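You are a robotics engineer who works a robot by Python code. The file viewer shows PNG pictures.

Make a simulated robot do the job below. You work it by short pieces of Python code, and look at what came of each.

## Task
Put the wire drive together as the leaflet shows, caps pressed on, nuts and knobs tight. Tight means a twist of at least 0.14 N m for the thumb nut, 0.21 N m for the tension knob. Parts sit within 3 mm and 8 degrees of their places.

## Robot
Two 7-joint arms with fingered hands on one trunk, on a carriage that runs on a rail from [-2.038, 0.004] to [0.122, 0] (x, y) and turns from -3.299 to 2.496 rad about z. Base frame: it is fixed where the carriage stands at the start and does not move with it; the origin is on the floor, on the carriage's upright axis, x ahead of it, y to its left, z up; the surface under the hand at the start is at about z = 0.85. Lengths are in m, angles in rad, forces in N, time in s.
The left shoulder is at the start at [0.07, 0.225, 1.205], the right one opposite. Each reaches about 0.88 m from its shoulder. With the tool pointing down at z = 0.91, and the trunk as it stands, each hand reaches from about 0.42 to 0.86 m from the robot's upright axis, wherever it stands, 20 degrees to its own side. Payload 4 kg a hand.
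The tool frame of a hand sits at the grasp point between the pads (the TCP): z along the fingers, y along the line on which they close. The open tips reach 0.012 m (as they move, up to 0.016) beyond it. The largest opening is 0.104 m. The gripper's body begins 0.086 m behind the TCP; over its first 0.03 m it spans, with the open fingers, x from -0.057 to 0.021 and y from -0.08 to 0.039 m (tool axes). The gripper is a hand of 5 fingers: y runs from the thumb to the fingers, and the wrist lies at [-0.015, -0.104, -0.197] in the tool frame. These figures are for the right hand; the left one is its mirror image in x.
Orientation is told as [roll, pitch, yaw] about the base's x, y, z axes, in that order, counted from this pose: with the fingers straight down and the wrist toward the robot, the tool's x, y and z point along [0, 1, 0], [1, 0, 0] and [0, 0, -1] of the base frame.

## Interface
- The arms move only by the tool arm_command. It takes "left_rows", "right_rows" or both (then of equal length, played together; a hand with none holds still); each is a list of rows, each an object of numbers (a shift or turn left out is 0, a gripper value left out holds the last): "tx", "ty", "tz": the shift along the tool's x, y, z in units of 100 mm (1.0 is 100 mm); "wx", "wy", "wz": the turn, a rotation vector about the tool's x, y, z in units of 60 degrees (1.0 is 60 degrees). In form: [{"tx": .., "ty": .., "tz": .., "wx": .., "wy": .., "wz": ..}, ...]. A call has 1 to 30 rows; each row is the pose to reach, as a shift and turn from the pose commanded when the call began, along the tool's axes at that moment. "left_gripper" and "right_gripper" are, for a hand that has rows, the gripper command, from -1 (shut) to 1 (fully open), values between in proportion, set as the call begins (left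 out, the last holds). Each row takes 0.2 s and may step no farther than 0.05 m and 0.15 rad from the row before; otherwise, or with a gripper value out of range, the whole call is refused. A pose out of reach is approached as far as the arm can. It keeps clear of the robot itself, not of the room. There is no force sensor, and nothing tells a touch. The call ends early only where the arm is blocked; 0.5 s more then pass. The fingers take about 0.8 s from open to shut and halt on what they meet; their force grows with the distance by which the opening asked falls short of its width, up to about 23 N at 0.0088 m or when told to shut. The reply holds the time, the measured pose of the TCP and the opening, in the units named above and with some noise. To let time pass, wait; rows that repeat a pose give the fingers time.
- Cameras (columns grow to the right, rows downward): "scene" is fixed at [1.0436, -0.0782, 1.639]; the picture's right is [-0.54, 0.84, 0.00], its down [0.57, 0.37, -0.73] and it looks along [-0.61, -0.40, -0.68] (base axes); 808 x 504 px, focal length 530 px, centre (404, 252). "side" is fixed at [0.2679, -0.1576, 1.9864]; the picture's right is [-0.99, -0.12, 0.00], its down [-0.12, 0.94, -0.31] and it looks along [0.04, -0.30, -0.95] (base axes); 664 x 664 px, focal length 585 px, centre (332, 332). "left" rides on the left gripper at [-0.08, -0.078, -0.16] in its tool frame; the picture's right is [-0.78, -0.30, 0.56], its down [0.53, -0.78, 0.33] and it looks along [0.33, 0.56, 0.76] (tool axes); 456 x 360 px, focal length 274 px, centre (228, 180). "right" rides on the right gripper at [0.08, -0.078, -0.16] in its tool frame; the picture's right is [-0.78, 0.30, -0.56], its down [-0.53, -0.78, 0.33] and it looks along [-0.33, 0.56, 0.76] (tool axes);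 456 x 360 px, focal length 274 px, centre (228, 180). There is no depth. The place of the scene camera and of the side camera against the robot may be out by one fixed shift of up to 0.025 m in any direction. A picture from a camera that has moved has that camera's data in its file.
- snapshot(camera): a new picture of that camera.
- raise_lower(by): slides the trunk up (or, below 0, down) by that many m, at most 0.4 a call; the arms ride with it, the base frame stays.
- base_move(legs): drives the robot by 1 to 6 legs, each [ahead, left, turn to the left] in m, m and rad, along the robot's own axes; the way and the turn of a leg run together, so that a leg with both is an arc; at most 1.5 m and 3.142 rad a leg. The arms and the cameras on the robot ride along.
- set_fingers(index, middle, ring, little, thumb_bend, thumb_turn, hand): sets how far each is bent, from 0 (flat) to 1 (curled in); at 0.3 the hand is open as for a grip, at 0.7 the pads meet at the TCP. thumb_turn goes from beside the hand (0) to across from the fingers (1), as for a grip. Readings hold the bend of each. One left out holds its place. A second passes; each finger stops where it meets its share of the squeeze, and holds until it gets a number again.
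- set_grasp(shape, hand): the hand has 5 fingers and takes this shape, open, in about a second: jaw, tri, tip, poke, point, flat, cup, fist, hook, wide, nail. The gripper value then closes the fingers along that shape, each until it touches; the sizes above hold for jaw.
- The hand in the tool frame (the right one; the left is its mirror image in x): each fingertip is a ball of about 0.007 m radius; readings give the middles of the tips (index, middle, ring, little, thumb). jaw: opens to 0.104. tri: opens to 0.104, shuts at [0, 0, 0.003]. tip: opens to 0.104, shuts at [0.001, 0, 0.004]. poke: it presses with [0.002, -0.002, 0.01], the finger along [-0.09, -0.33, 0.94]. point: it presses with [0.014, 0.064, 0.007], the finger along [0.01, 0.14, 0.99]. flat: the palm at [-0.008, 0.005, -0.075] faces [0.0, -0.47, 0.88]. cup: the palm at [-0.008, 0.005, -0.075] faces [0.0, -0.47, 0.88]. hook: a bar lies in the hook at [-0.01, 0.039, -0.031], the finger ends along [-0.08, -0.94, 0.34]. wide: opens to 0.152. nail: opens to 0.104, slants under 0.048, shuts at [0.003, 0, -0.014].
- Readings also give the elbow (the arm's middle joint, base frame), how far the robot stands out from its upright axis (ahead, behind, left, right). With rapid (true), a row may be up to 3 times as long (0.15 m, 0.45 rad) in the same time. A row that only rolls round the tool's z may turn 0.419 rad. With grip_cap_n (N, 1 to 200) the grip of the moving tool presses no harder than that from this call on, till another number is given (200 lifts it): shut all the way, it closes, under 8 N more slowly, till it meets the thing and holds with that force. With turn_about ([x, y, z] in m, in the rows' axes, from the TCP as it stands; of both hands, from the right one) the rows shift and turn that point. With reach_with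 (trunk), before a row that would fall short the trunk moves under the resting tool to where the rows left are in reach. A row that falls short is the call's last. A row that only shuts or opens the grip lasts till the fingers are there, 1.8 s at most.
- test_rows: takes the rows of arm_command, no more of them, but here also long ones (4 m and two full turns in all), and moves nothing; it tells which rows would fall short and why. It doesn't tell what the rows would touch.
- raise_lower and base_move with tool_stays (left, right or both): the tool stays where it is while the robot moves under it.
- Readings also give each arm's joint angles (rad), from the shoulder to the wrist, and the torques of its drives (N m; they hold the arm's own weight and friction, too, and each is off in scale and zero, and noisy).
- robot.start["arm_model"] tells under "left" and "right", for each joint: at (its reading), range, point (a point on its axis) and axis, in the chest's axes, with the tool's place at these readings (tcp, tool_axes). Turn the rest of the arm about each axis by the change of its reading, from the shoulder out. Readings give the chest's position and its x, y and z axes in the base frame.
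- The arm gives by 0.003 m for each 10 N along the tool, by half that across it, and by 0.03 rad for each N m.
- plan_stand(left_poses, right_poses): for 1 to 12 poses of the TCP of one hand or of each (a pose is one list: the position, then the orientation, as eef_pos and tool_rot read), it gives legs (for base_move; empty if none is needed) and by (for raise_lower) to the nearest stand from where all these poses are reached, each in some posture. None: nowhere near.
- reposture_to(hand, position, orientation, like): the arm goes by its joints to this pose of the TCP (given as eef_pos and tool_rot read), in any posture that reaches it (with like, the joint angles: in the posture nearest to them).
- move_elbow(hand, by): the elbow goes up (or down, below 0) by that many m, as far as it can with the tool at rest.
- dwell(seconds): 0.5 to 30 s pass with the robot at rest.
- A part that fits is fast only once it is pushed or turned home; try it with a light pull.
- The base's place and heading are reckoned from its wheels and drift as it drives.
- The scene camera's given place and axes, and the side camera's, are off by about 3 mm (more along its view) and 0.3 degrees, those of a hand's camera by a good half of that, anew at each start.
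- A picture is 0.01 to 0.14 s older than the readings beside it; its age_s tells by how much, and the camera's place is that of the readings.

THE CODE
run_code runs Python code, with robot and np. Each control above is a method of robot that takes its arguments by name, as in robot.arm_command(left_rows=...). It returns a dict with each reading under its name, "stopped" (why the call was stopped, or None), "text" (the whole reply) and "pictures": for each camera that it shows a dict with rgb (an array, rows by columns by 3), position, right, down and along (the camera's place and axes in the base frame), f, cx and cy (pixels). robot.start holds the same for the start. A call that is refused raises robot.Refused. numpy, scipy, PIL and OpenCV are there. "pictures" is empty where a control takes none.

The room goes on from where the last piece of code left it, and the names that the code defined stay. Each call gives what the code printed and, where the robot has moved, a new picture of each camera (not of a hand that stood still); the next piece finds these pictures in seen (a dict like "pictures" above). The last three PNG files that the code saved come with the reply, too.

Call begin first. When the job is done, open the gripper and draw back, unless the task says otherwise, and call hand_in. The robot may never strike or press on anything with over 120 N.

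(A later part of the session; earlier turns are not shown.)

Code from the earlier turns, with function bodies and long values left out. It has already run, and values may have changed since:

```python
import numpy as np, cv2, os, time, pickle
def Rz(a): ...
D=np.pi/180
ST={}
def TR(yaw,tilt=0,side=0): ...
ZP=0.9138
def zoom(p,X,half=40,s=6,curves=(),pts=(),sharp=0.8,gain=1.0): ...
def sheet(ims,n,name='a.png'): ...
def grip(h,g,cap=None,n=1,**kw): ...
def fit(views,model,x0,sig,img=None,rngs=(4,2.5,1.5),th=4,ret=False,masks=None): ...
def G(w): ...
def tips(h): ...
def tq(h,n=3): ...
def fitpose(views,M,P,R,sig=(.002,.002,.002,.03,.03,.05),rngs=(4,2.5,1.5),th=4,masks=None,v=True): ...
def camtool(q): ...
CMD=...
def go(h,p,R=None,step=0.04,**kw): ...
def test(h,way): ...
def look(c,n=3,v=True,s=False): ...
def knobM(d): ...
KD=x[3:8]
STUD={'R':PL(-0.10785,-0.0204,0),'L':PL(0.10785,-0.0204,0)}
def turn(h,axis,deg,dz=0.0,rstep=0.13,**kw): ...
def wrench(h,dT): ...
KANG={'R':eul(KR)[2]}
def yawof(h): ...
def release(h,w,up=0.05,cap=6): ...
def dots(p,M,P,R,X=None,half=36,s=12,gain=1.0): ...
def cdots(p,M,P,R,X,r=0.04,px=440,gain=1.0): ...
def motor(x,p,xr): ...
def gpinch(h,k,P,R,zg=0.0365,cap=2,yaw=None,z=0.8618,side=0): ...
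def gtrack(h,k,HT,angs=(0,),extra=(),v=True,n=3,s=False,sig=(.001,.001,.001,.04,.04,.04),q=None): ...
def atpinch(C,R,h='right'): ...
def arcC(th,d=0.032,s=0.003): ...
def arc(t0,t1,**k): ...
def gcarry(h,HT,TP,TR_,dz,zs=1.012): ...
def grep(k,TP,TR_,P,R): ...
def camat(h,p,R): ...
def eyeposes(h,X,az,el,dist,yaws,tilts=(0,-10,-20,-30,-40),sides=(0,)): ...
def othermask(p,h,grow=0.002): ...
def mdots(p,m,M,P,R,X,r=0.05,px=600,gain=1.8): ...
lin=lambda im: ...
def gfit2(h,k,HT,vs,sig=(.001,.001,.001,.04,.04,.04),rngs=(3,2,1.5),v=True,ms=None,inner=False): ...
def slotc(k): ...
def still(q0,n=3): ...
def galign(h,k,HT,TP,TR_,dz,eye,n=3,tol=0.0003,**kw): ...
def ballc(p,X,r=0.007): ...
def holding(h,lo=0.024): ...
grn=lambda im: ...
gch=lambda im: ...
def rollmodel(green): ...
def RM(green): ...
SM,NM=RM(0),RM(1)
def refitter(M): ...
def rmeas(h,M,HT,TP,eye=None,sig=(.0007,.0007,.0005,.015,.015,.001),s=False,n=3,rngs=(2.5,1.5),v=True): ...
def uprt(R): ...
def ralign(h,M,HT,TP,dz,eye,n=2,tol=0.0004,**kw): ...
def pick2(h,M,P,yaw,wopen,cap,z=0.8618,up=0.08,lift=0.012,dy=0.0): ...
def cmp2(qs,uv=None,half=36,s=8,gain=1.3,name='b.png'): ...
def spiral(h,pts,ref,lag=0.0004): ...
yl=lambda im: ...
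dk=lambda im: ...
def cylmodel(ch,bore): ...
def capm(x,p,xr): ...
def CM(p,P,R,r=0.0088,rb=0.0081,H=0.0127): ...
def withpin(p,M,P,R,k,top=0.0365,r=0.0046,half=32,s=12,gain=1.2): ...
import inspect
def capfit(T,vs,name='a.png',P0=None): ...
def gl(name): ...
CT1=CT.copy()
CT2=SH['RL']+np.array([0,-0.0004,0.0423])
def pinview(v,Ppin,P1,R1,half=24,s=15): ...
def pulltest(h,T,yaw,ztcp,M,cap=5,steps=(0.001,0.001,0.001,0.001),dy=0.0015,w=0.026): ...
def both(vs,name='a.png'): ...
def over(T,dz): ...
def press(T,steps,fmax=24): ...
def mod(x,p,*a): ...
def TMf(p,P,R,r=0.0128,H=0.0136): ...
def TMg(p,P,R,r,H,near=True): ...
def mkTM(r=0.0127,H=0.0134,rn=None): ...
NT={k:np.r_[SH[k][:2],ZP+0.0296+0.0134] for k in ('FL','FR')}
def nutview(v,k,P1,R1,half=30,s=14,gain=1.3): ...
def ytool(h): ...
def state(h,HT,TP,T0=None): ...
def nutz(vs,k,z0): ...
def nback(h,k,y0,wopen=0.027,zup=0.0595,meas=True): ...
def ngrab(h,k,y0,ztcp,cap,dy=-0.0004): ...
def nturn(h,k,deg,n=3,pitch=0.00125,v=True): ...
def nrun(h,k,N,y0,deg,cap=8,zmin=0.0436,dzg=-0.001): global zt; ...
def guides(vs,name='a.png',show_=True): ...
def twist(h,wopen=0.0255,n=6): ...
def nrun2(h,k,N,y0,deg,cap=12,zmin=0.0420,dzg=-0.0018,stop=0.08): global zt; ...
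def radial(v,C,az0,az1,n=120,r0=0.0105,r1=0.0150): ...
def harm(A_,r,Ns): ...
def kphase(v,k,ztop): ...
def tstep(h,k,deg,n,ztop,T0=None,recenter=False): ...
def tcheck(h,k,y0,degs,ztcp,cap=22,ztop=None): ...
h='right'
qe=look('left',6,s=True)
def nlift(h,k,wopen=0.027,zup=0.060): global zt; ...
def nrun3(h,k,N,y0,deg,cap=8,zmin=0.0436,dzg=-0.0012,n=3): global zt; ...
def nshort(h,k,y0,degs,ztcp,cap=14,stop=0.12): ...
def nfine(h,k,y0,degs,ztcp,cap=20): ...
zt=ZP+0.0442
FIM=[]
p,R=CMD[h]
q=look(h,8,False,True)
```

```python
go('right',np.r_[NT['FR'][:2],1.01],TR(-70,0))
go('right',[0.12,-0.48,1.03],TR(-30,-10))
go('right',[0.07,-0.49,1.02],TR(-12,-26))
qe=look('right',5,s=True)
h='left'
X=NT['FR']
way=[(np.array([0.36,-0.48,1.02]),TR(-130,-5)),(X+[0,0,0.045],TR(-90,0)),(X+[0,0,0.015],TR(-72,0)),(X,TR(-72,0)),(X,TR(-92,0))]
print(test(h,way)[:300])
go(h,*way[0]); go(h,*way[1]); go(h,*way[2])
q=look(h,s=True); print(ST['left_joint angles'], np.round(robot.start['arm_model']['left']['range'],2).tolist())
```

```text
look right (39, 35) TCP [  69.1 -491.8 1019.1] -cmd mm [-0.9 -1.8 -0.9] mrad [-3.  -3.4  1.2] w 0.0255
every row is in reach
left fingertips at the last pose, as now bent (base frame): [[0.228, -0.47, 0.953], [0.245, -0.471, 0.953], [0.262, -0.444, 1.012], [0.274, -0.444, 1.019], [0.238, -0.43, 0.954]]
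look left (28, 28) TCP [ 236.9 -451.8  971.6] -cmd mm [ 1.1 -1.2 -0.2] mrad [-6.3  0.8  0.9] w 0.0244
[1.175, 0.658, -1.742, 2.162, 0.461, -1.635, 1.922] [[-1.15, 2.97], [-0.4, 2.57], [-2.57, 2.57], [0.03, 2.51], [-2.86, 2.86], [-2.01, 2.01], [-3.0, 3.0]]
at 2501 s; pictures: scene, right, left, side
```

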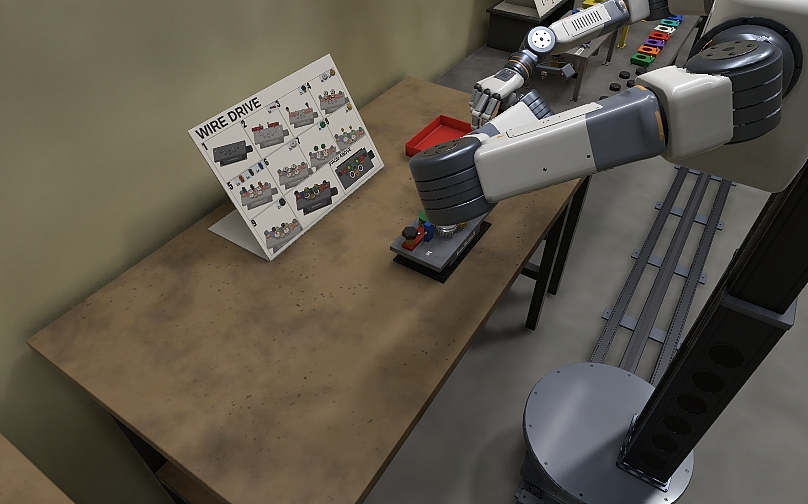

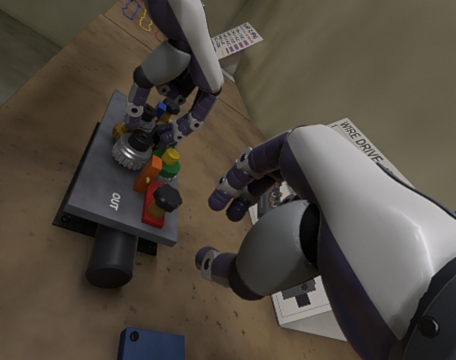

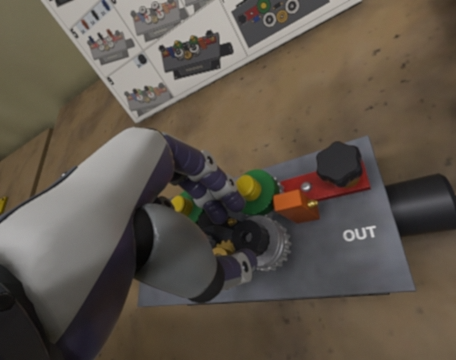

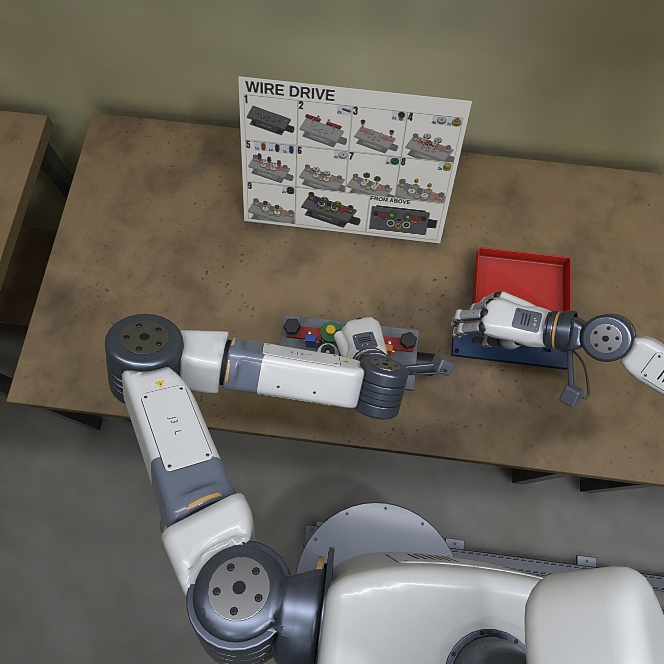

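```python
FIM=[]
for i in range(3):
    tw=nfine(h,'FR',-72,[6,4,3,2],ZP+0.0420,cap=22)
    if abs(tw)>0.235: break
p,R=CMD[h]; go(h,[p[0],p[1],ZP+0.058],R,step=0.008)
go(h,np.r_[NT['FR'][:2],ZP+0.058],TR(-72,0)); q=look(h,8,False,True); print('free phase',np.round(kphase(q,'FR',zt),2))
FIM.append(zoom(q,NT['FR']-[0,0,0.005],half=22,s=10,gain=2.2))
sheet(FIM,len(FIM))
```

```text
nut z 44.14 free phase [4.5  0.12]
  yaw -77.4 lag [-0.1  0.9  0.1] F [-0.6 -1.  -0.3] Mz -0.047 [-7.7, 15.5] [10.0, 13.7] [0.3, -16.7]
  yaw -81.4 lag [1.  1.2 0.2] F [-3.9  0.9 -1.7] Mz -0.185 [-8.4, 15.6] [9.3, 14.9] [-0.9, -17.2]
  yaw -84.2 lag [1.2 1.1 0. ] F [-4.1  5.  -3.1] Mz -0.186 [-9.8, 10.7] [6.8, 9.4] [9.4, 6.0]
    twist -0.001  dJ7 -0.085  F [-2.5  9.5 -3.1]  yaw give 0.24 deg
nut z 44.70 free phase [3.21 0.14]
  yaw -77.8 lag [0.4 0.8 0.3] F [-0.2 -0.6 -0.5] Mz -0.082 [-8.6, 14.1] [9.3, 14.4] [-1.0, -17.2]
  yaw -81.5 lag [1.5 0.8 0.6] F [-1.1  0.   1.8] Mz -0.170 [-8.6, 14.1] [8.8, 13.4] [-0.5, -16.7]
  yaw -84.4 lag [1.7 0.5 0.3] F [-1.7 -0.3 -0.4] Mz -0.225 [-8.6, 14.1] [8.9, 14.8] [-0.2, -16.7]
  yaw -86.3 lag [1.  0.6 0.3] F [-1.6 -0.5 -1.1] Mz -0.293 [-8.6, 14.1] [8.9, 14.8] [-0.2, -16.7]
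    twist -0.189  dJ7 -0.062  F [-1.6 -1.9  0.5]  yaw give 0.43 deg
nut z 44.41 free phase [21.8  0.2]
  yaw -77.9 lag [-0.3  0.3  0.1] F [-2.3  1.2  0.6] Mz -0.139 [-9.5, 14.3] [7.8, 14.7] [-0.5, -17.3]
  yaw -81.8 lag [0.5 0.5 0.4] F [-2.   0.7 -0.7] Mz -0.205 [-11.1, 14.2] [9.1, 13.9] [-0.7, -17.7]
  yaw -84.5 lag [0.3 0.7 0.1] F [-2.6  1.1 -0.6] Mz -0.301 [-8.7, 14.7] [9.7, 14.0] [0.3, -16.5]
    twist -0.212  dJ7 -0.202  F [ 1.1 -0.9 -0.7]  yaw give 0.37 deg
free phase [21.83  0.17]
at 2583 s; pictures: scene, side, a.png
```

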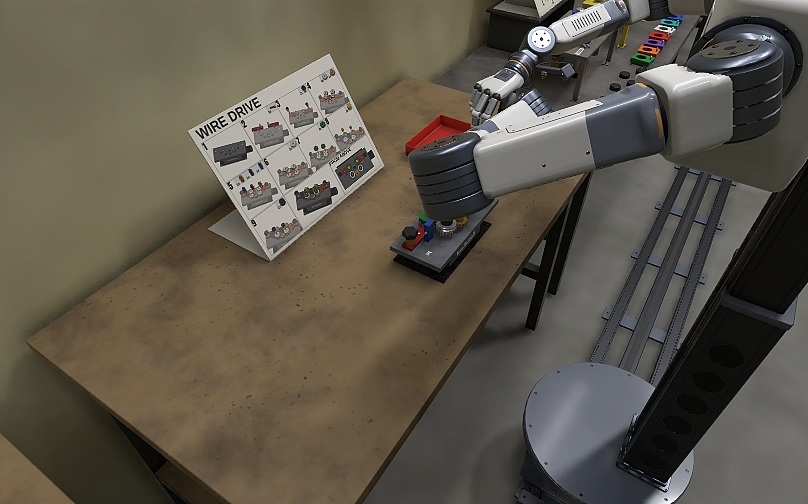

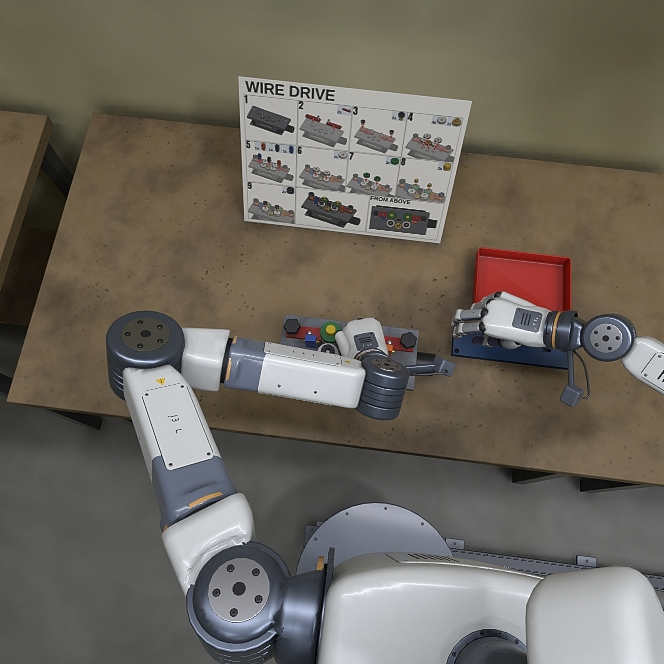

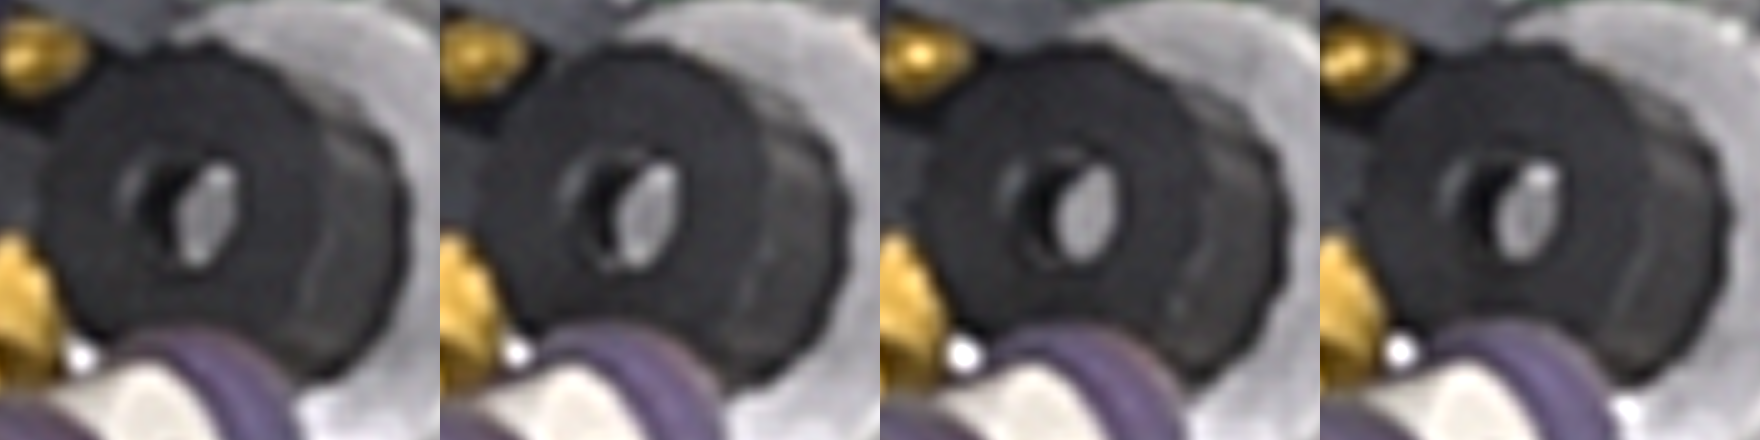

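```python
FIM=[]
grip(h,G(0.0255),cap=6,n=1)
ngrab(h,'FR',-71,ZP+0.0416,8,dy=-0.0004); grip(h,-1,cap=22,n=3)
T0=tq(h,5)
for d in (7,4,3,2,2):
    p,R=CMD[h]; turn(h,p,-d)
    q=look(h,3,False); pt,Rt=camtool(q); F,Mo=wrench(h,tq(h,4)-T0)
    print('yaw %.1f'%(np.arctan2(Rt[1,1],Rt[0,1])/D),'lag',np.round((pt-CMD[h][0])*1000,1),'F',np.round(F,1),'Mz %.3f'%Mo[2],'phase',np.round(kphase(q,'FR',zt),2),tips(h)[4])
    if abs(Mo[2])>0.34 or np.hypot(*F[:2])>5: break
tw=twist(h,n=10)
p,R=CMD[h]; go(h,[p[0],p[1],ZP+0.058],R,step=0.008)
go(h,np.r_[NT['FR'][:2],ZP+0.058],TR(-72,0)); q=look(h,8,False,True); print('free phase',np.round(kphase(q,'FR',zt),2))
```

```text
yaw -77.9 lag [ 1.   0.8 -0.5] F [-1.9 -0.4  0.3] Mz -0.075 phase [22.15  0.12] [-0.5, -17.5, 3.0]
yaw -81.3 lag [ 1.3  1.1 -0.5] F [-1.1  0.7 -1.8] Mz -0.128 phase [21.92  0.16] [-0.5, -17.0, 2.9]
yaw -84.4 lag [ 0.4  1.3 -0.5] F [-1.1 -0.  -1.9] Mz -0.234 phase [21.74  0.12] [-0.1, -16.6, 3.2]
yaw -86.3 lag [ 0.4  1.3 -0.4] F [ 0.3  1.  -1.2] Mz -0.277 phase [21.46  0.16] [0.7, -16.5, 3.7]
yaw -88.3 lag [ 0.5  1.1 -0.4] F [ 1.8 -1.  -1.5] Mz -0.323 phase [19.9   0.15] [0.7, -16.5, 3.7]
    twist -0.214  dJ7 -0.162  F [ 0.3 -0.6  1.2]  yaw give 0.45 deg
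free phase [20.91  0.14]
at 2616 s; pictures: scene, side
```

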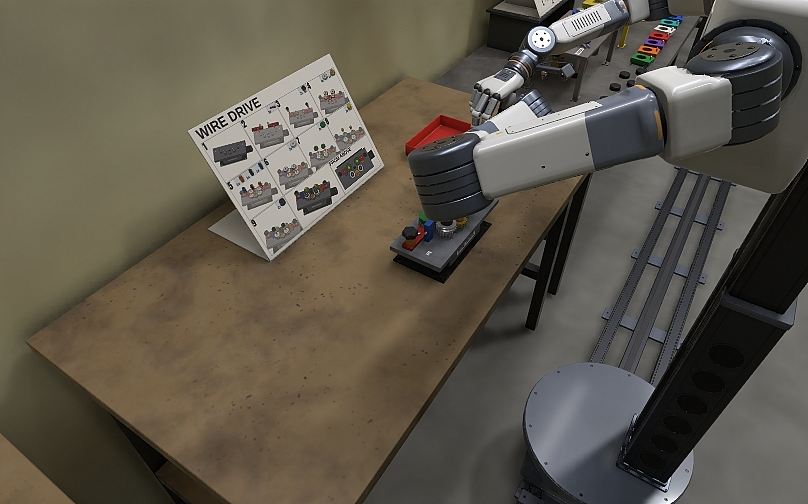

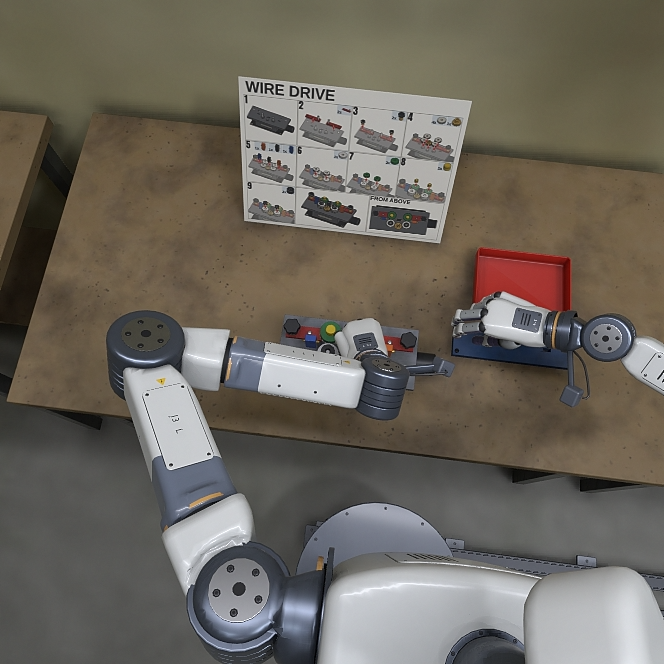

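```python
go('left',np.r_[NT['FR'][:2],1.01],TR(-90,0))
go('left',[0.40,-0.48,1.03],TR(-140,-10))
go('left',[0.42,-0.50,1.02],TR(-165,-24))
go('right',[0.13,-0.50,1.02],TR(-14,-24))
ql=look('left',8,s=True); qr=look('right',8,s=True)
vs=[ql,qr]
both(vs,'a.png')
guides(vs,'b.png')
TMo=mkTM()
for k in ('FL','FR'):
    P,R=fitpose(vs,TMo,np.r_[NT[k][:2],ZP+0.044],np.eye(3),sig=(0.001,0.001,0.002,0.03,0.03,0.001),rngs=(3,2,1.5),v=False)
    print(k,'nut',np.round((P-np.r_[NT[k][:2],ZP])*1000,2),np.round(R[:2,2]/D,1))
    P,R=fitpose(vs,SM,np.r_[NT[k][:2],ZP+0.0296],np.eye(3),sig=(0.001,0.001,0.002,0.02,0.02,0.001),rngs=(2.5,2,1.5),v=False)
    print(k,'roll',np.round((P-np.r_[NT[k][:2],ZP])*1000,2),np.round(R[:2,2]/D,1))
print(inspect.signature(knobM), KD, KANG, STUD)
```

```text
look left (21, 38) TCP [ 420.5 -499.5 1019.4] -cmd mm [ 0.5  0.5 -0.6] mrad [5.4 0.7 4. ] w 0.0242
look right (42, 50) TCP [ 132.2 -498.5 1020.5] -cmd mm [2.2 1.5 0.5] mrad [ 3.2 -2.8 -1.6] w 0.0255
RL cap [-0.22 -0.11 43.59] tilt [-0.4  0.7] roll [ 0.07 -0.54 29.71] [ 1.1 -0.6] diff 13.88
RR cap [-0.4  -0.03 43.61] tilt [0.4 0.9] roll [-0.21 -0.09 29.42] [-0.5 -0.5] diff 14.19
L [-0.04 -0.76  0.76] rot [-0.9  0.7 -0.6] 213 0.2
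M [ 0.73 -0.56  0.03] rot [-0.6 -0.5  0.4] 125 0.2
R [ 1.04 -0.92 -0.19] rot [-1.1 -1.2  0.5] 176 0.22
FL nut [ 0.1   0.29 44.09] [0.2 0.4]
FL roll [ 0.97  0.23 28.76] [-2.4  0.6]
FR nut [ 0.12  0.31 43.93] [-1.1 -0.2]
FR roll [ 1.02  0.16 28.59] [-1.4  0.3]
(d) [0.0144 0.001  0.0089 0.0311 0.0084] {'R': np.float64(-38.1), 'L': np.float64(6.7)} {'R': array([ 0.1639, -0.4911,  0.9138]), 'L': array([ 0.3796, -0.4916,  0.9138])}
at 2622 s; pictures: scene, right, left, side, a.png, b.png
```

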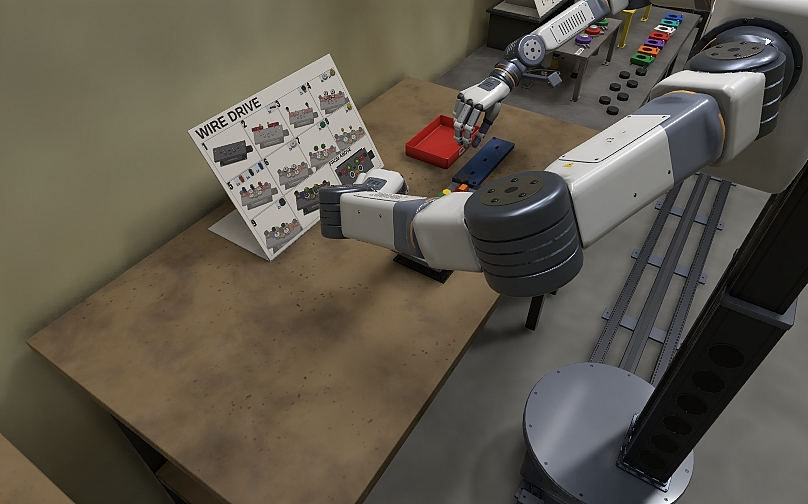

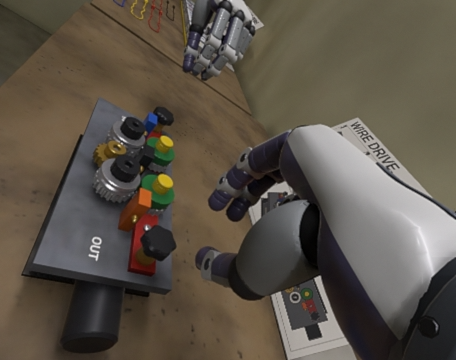

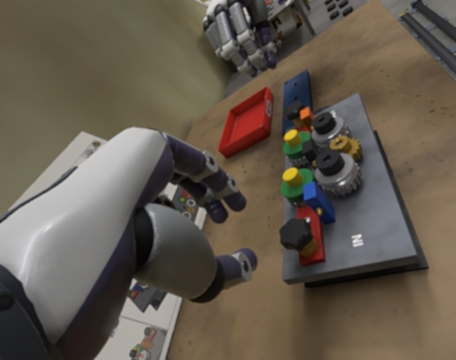

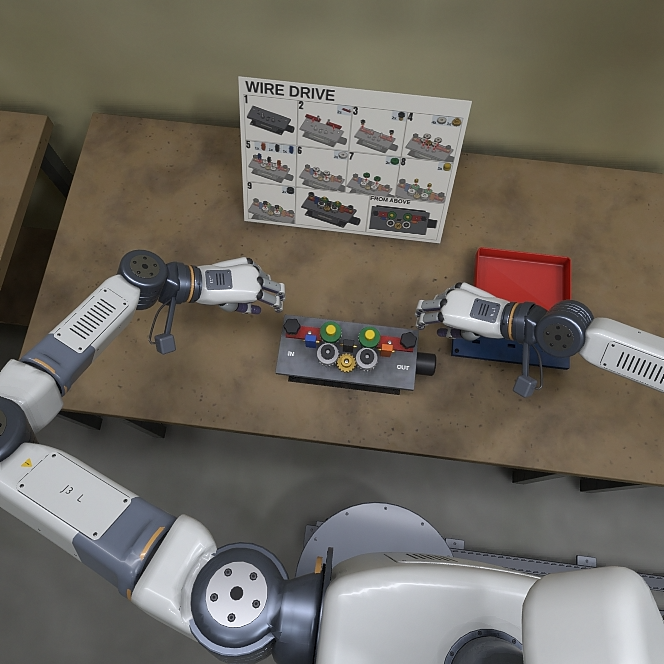

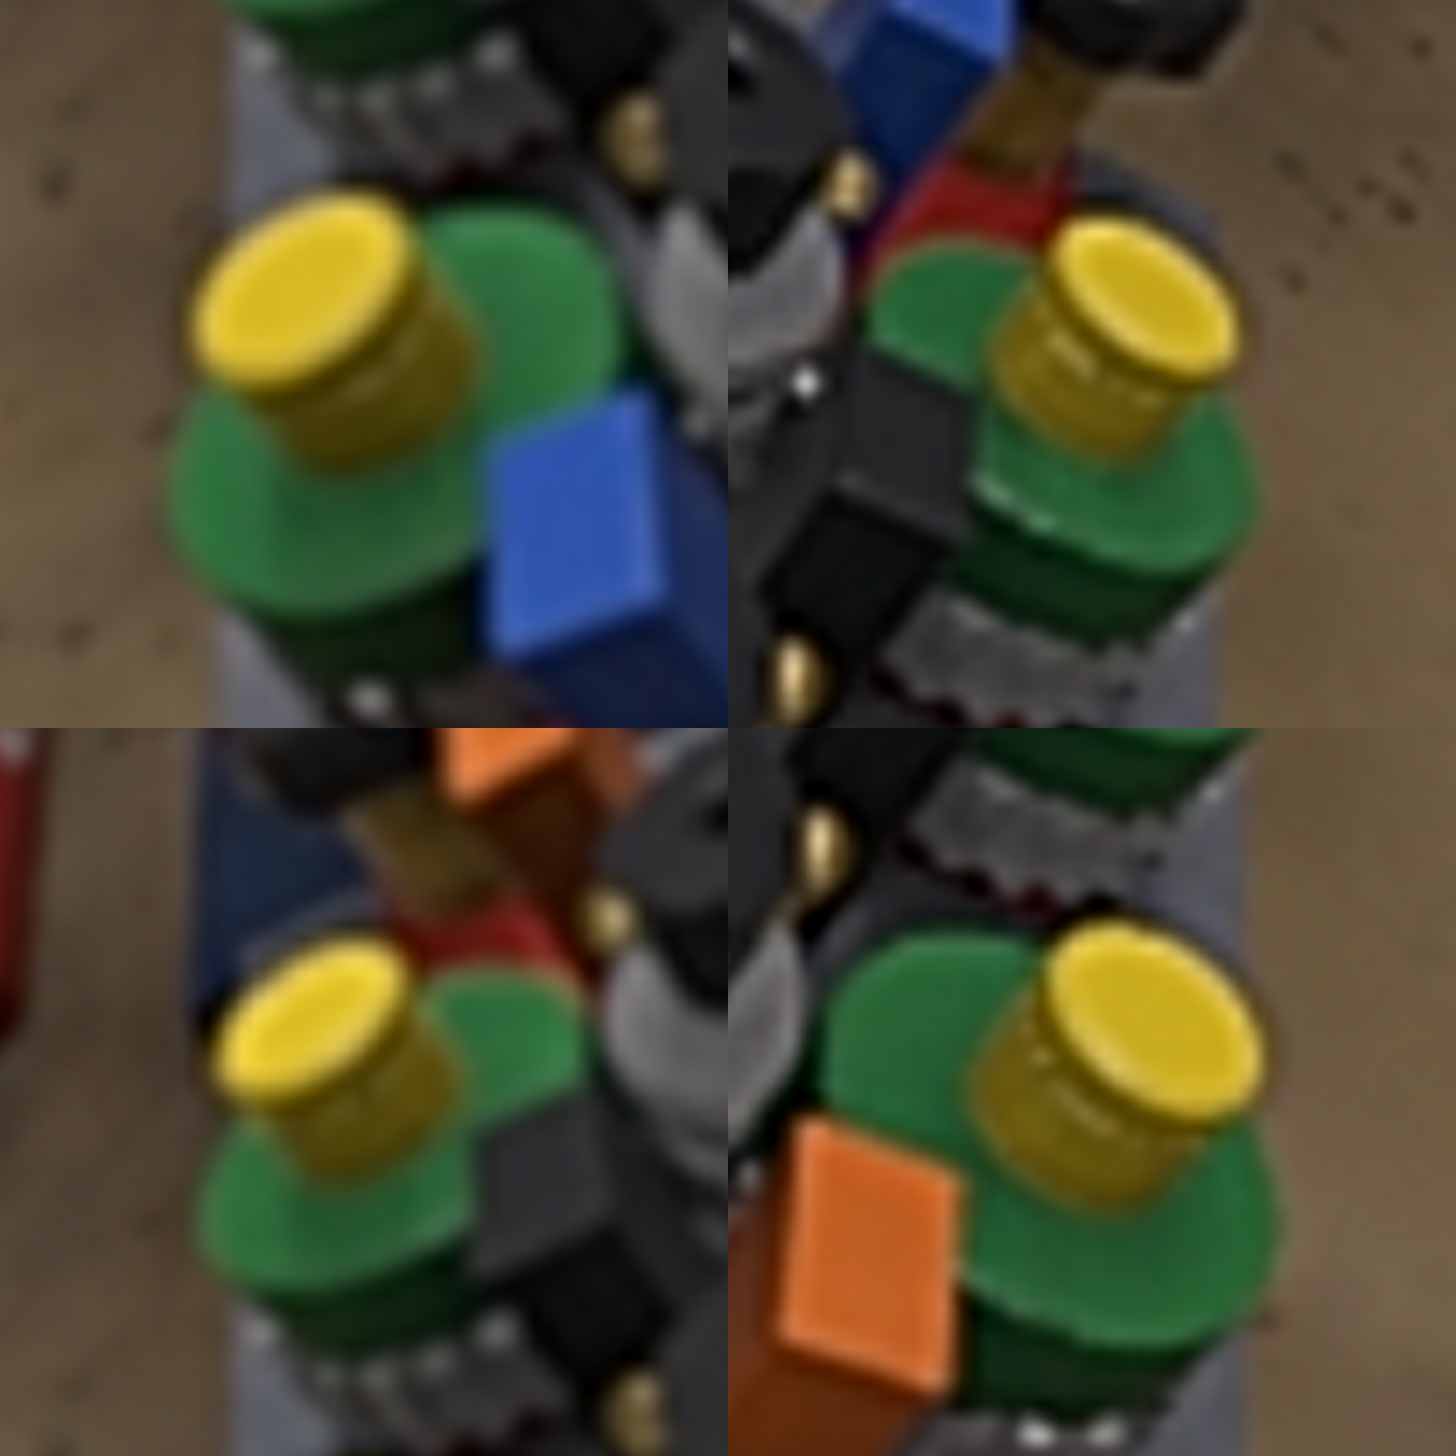

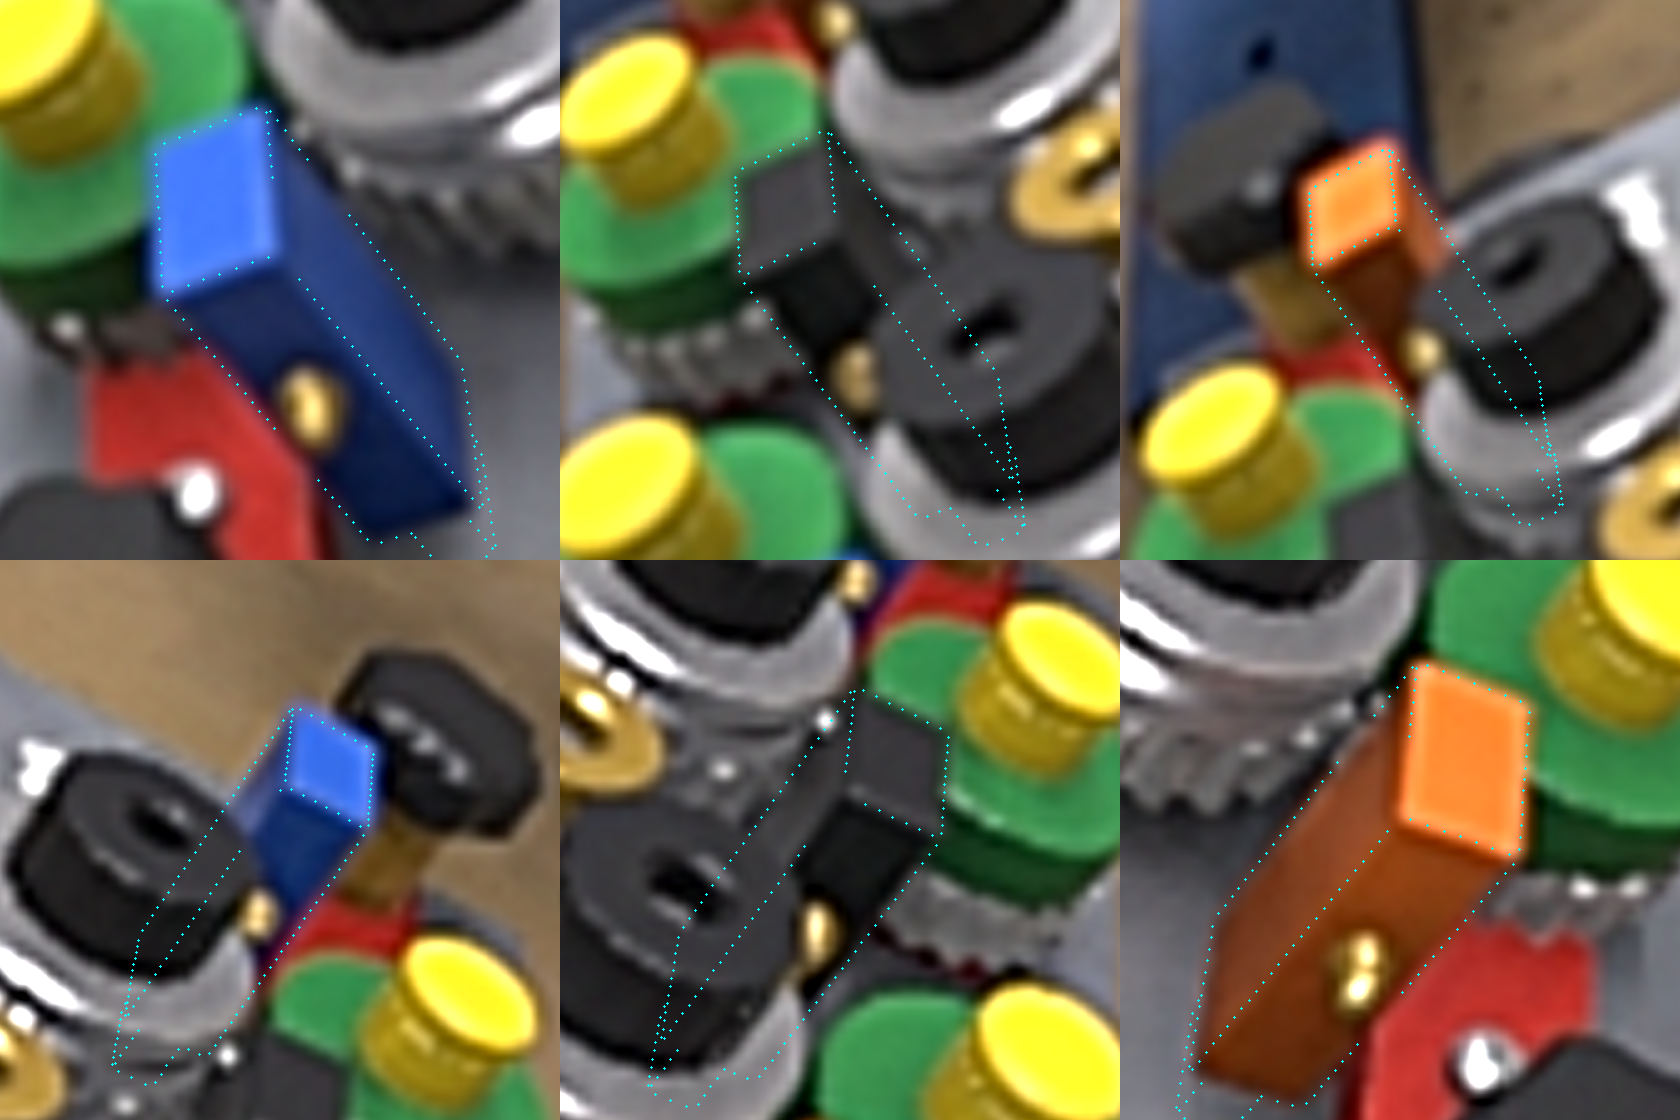

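```python
KM=knobM(KD)
ims=[]
for k,v in (('L',ql),('R',qr)):
    P,R=fitpose(vs,KM,STUD[k]+[0,0,0.0391],Rz(KANG[k]*D),sig=(0.001,0.001,0.002,0.01,0.01,0.15),rngs=(3,2,1.5),v=False)
    print(k,np.round((P-STUD[k])*1000,2),'angle',round(np.arctan2(R[1,0],R[0,0])/D,1),'was',KANG[k],fit.info['n'],round(fit.info['med'],2))
    ims.append(dots(v,KM,P,R,half=34,s=12,gain=1.6))
sheet(ims,2,'c.png')
go('right',[0.09,-0.50,1.03],TR(-12,-24)); qe=look('right',5,s=True)
h='left'
go(h,[0.34,-0.50,1.02],TR(-130,-5))
go(h,np.r_[CT1[:2],1.0],TR(-115,0))
grip(h,G(0.021),cap=4,n=3); look(h,s=True); print(tips(h))
v0,v1=pulltest(h,CT1-[0.0003,0,0],-115,ZP+0.043,CM,cap=4,steps=(0.001,0.001,0.001),dy=0.0008)
```

```text
L [ 0.03  0.08 38.91] angle 7.1 was 6.7 118 0.23
R [ 0.24 -0.14 38.18] angle -38.7 was -38.1 84 0.14
look right (42, 56) TCP [  87.9 -500.8 1030.8] -cmd mm [-2.1 -0.8  0.8] mrad [-3.5  3.5  0. ] w 0.0255
look left (19, 46) TCP [ 236.6 -490.9 1001.4] -cmd mm [1.  0.4 1.4] mrad [-4.3 -3.3 -1.3] w 0.0199
[[-8.3, 17.3, 4.0], [8.4, 17.2, 4.2], [25.0, -6.8, -55.9], [36.4, -7.8, -62.9], [-0.8, -18.5, 3.3]]
servo left left over mm [0.31 0.09 0.19] (15, 40)
servo left left over mm [-0.69 -0.68  0.23] (14, 31)
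look left (13, 31) TCP [ 236.3 -489.9  956.5] -cmd mm [-0.  0. -0.] mrad [-0.3 -0.1 -0.1] w 0.0196
w 0.0129 [[-7.8, 14.2, 3.8], [9.2, 13.3, 4.4], [25.2, -6.2, -59.6], [36.1, -7.1, -65.8], [0.6, -14.3, 2.9]]
lag [ 0.  -0.3 -0.2] tcp z 0.5 F [0.2 0.3 2.8] 0.0118
lag [ 0.   0.1 -0.1] tcp z 1.7 F [-0.3 -0.3  2.1] 0.0102
lag [ 0.3 -0.2 -0.5] tcp z 2.3 F [ 0.1 -0.3  3.2] 0.0102
at 2640 s; pictures: scene, right, left, side, c.png, a.png
```

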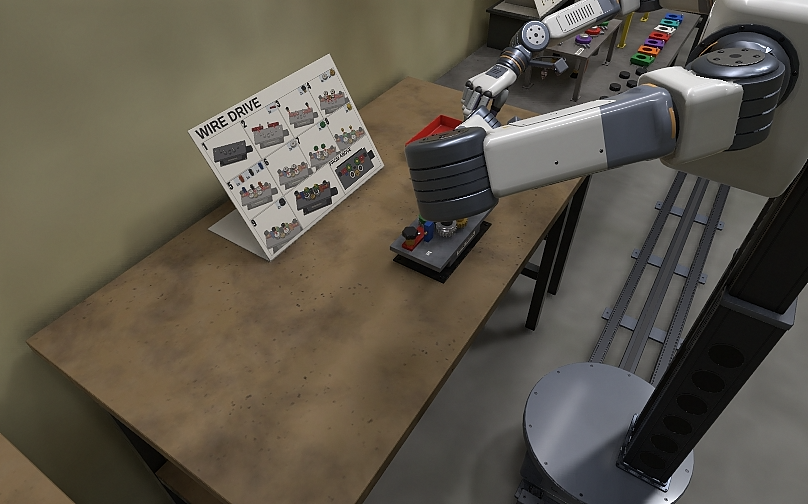

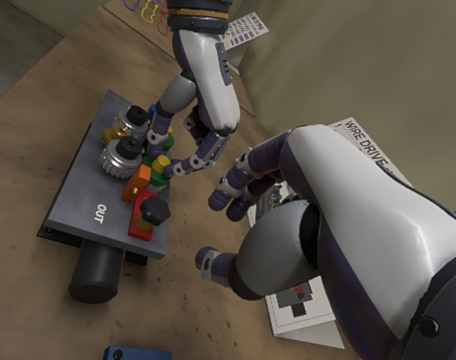

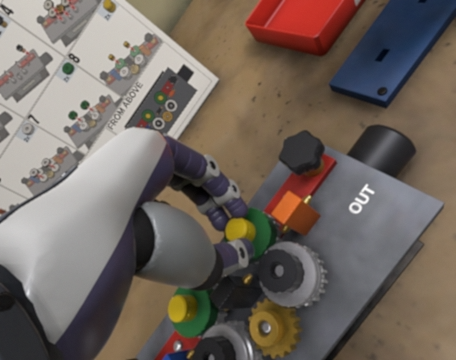

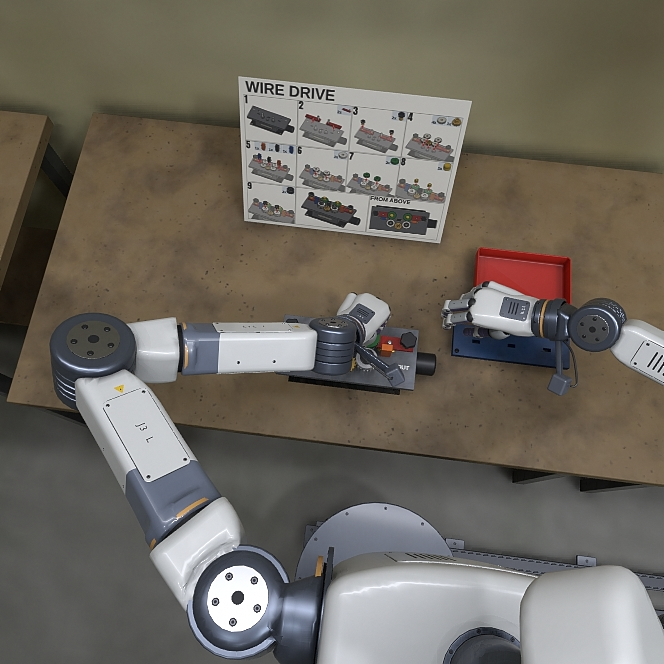

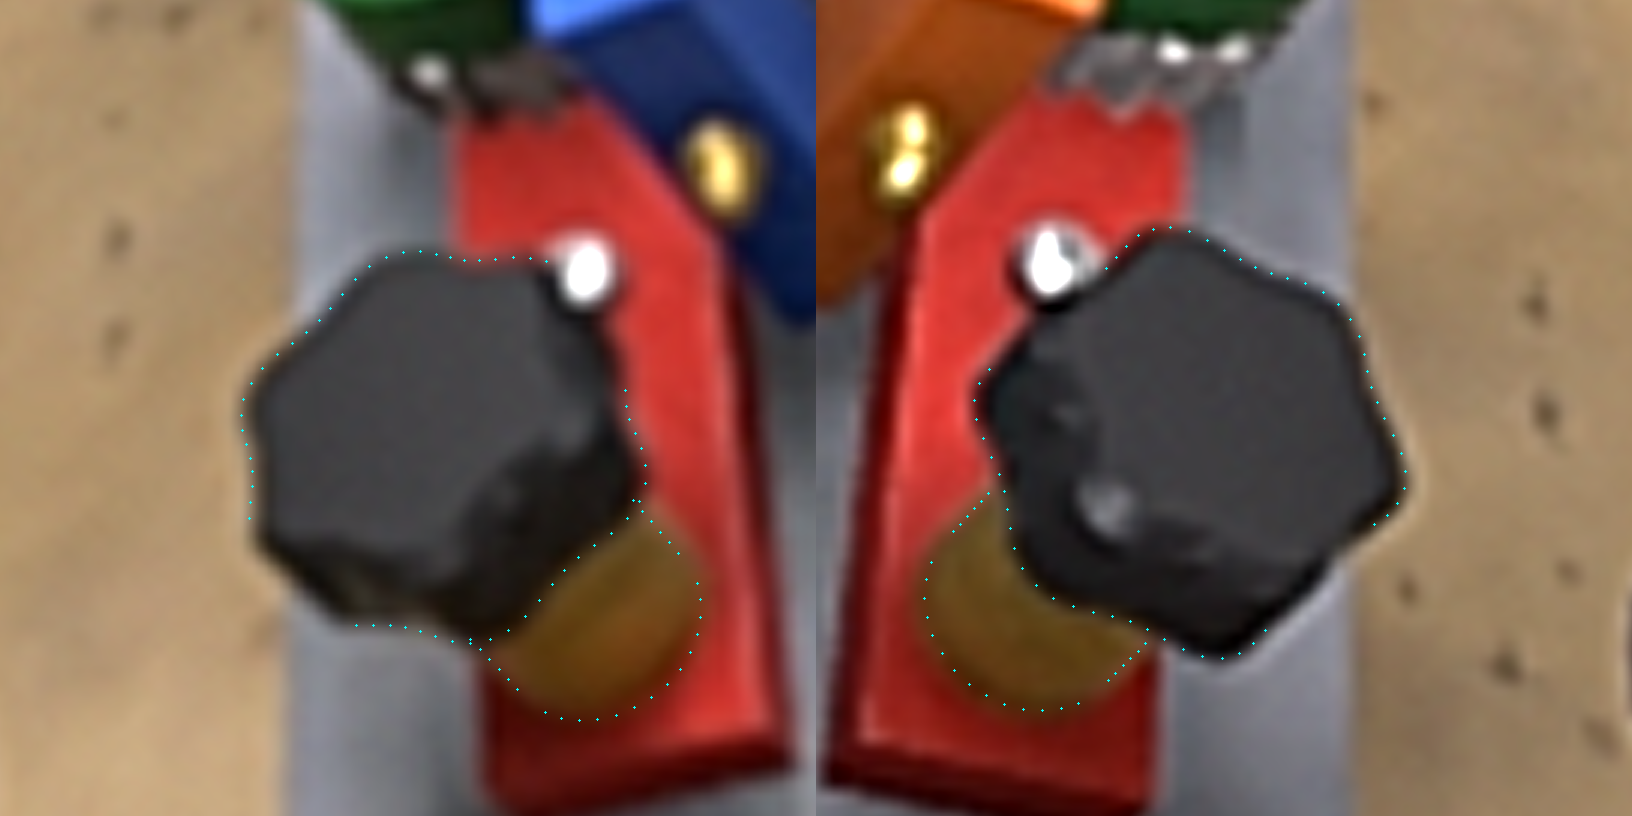

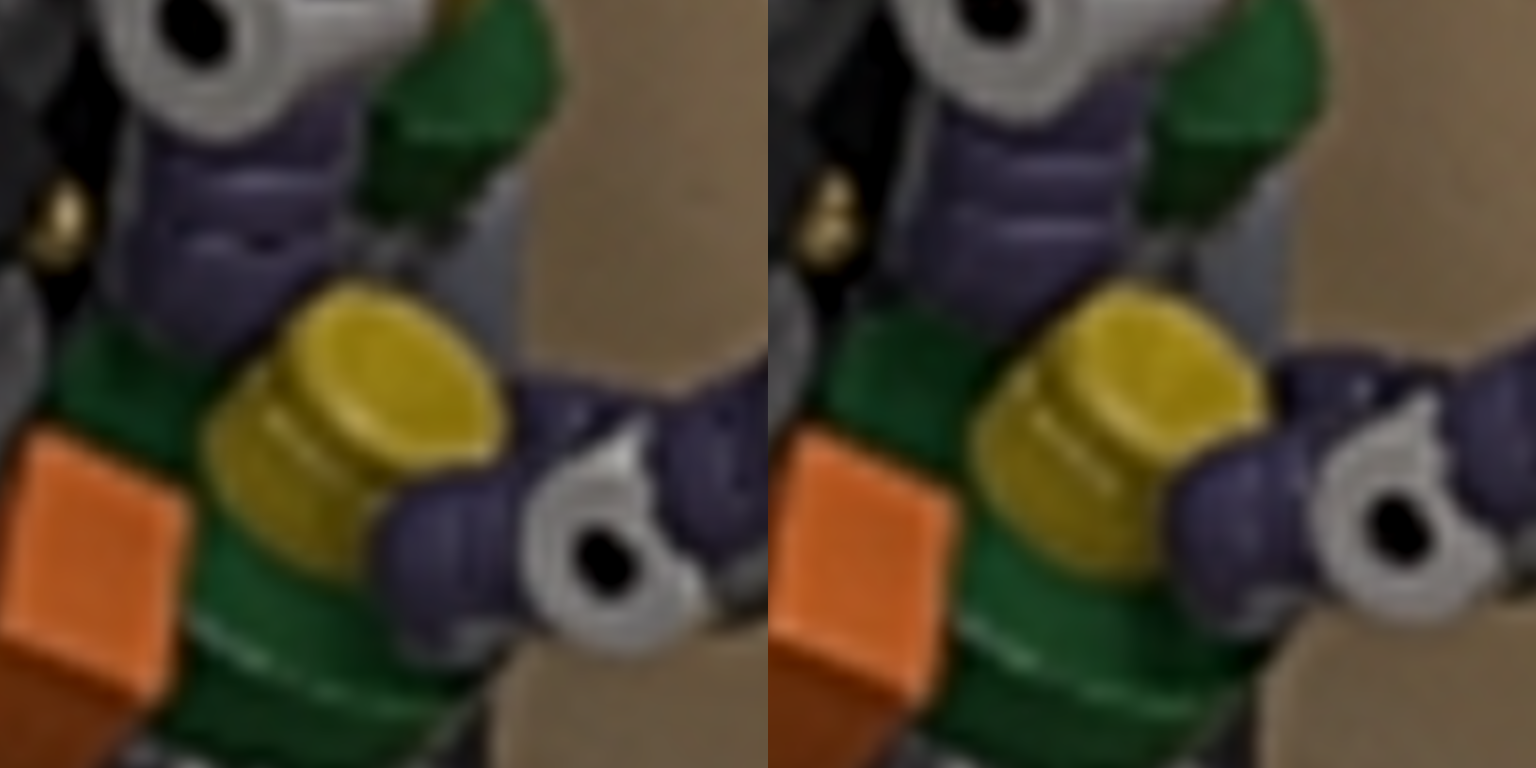

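```python
release(h,0.021,up=0.04,cap=4)
look(h,s=True)
go(h,np.r_[CT2[:2],0.995],TR(-115,0))
go('right',[0.15,-0.51,1.03],TR(-12,-24)); qe=look('right',5,s=True)
v0,v1=pulltest(h,CT2,-115,ZP+0.043,CM,cap=4,steps=(0.001,0.001,0.001),dy=0.0008)
release(h,0.021,up=0.05,cap=4)
```

```text
look left (18, 45) TCP [ 236.8 -490.6  998.8] -cmd mm [ 0.5 -0.8 -0.8] mrad [ 0.   1.9 -0.2] w 0.0214
look right (36, 65) TCP [ 150.7 -510.7 1029.3] -cmd mm [ 0.7 -0.7 -0.7] mrad [ 4.5 -3.7  0.7] w 0.0255
servo left left over mm [ 0.38  0.31 -0.13] (25, 36)
servo left left over mm [-0.04 -0.12 -0.44] (20, 31)
look left (21, 30) TCP [ 308.  -491.1  957.2] -cmd mm [ 0.  0. -0.] mrad [0.1 0.  0. ] w 0.0214
w 0.0109 [[-8.8, 13.3, 4.2], [7.9, 12.8, 4.9], [24.8, -5.6, -60.8], [36.7, -7.5, -67.1], [0.1, -13.9, 3.9]]
lag [-0.1 -0.2 -1.1] tcp z 0.4 F [ 0.4 -0.1  0.2] 0.0121
lag [-0.1 -0.2 -1.4] tcp z 1.0 F [ 0.4 -0.7  3.4] 0.012
lag [-0.1 -0.3 -1.2] tcp z 2.2 F [-0.3 -1.5  2.4] 0.0104
at 2662 s; pictures: scene, right, left, side, a.png
```

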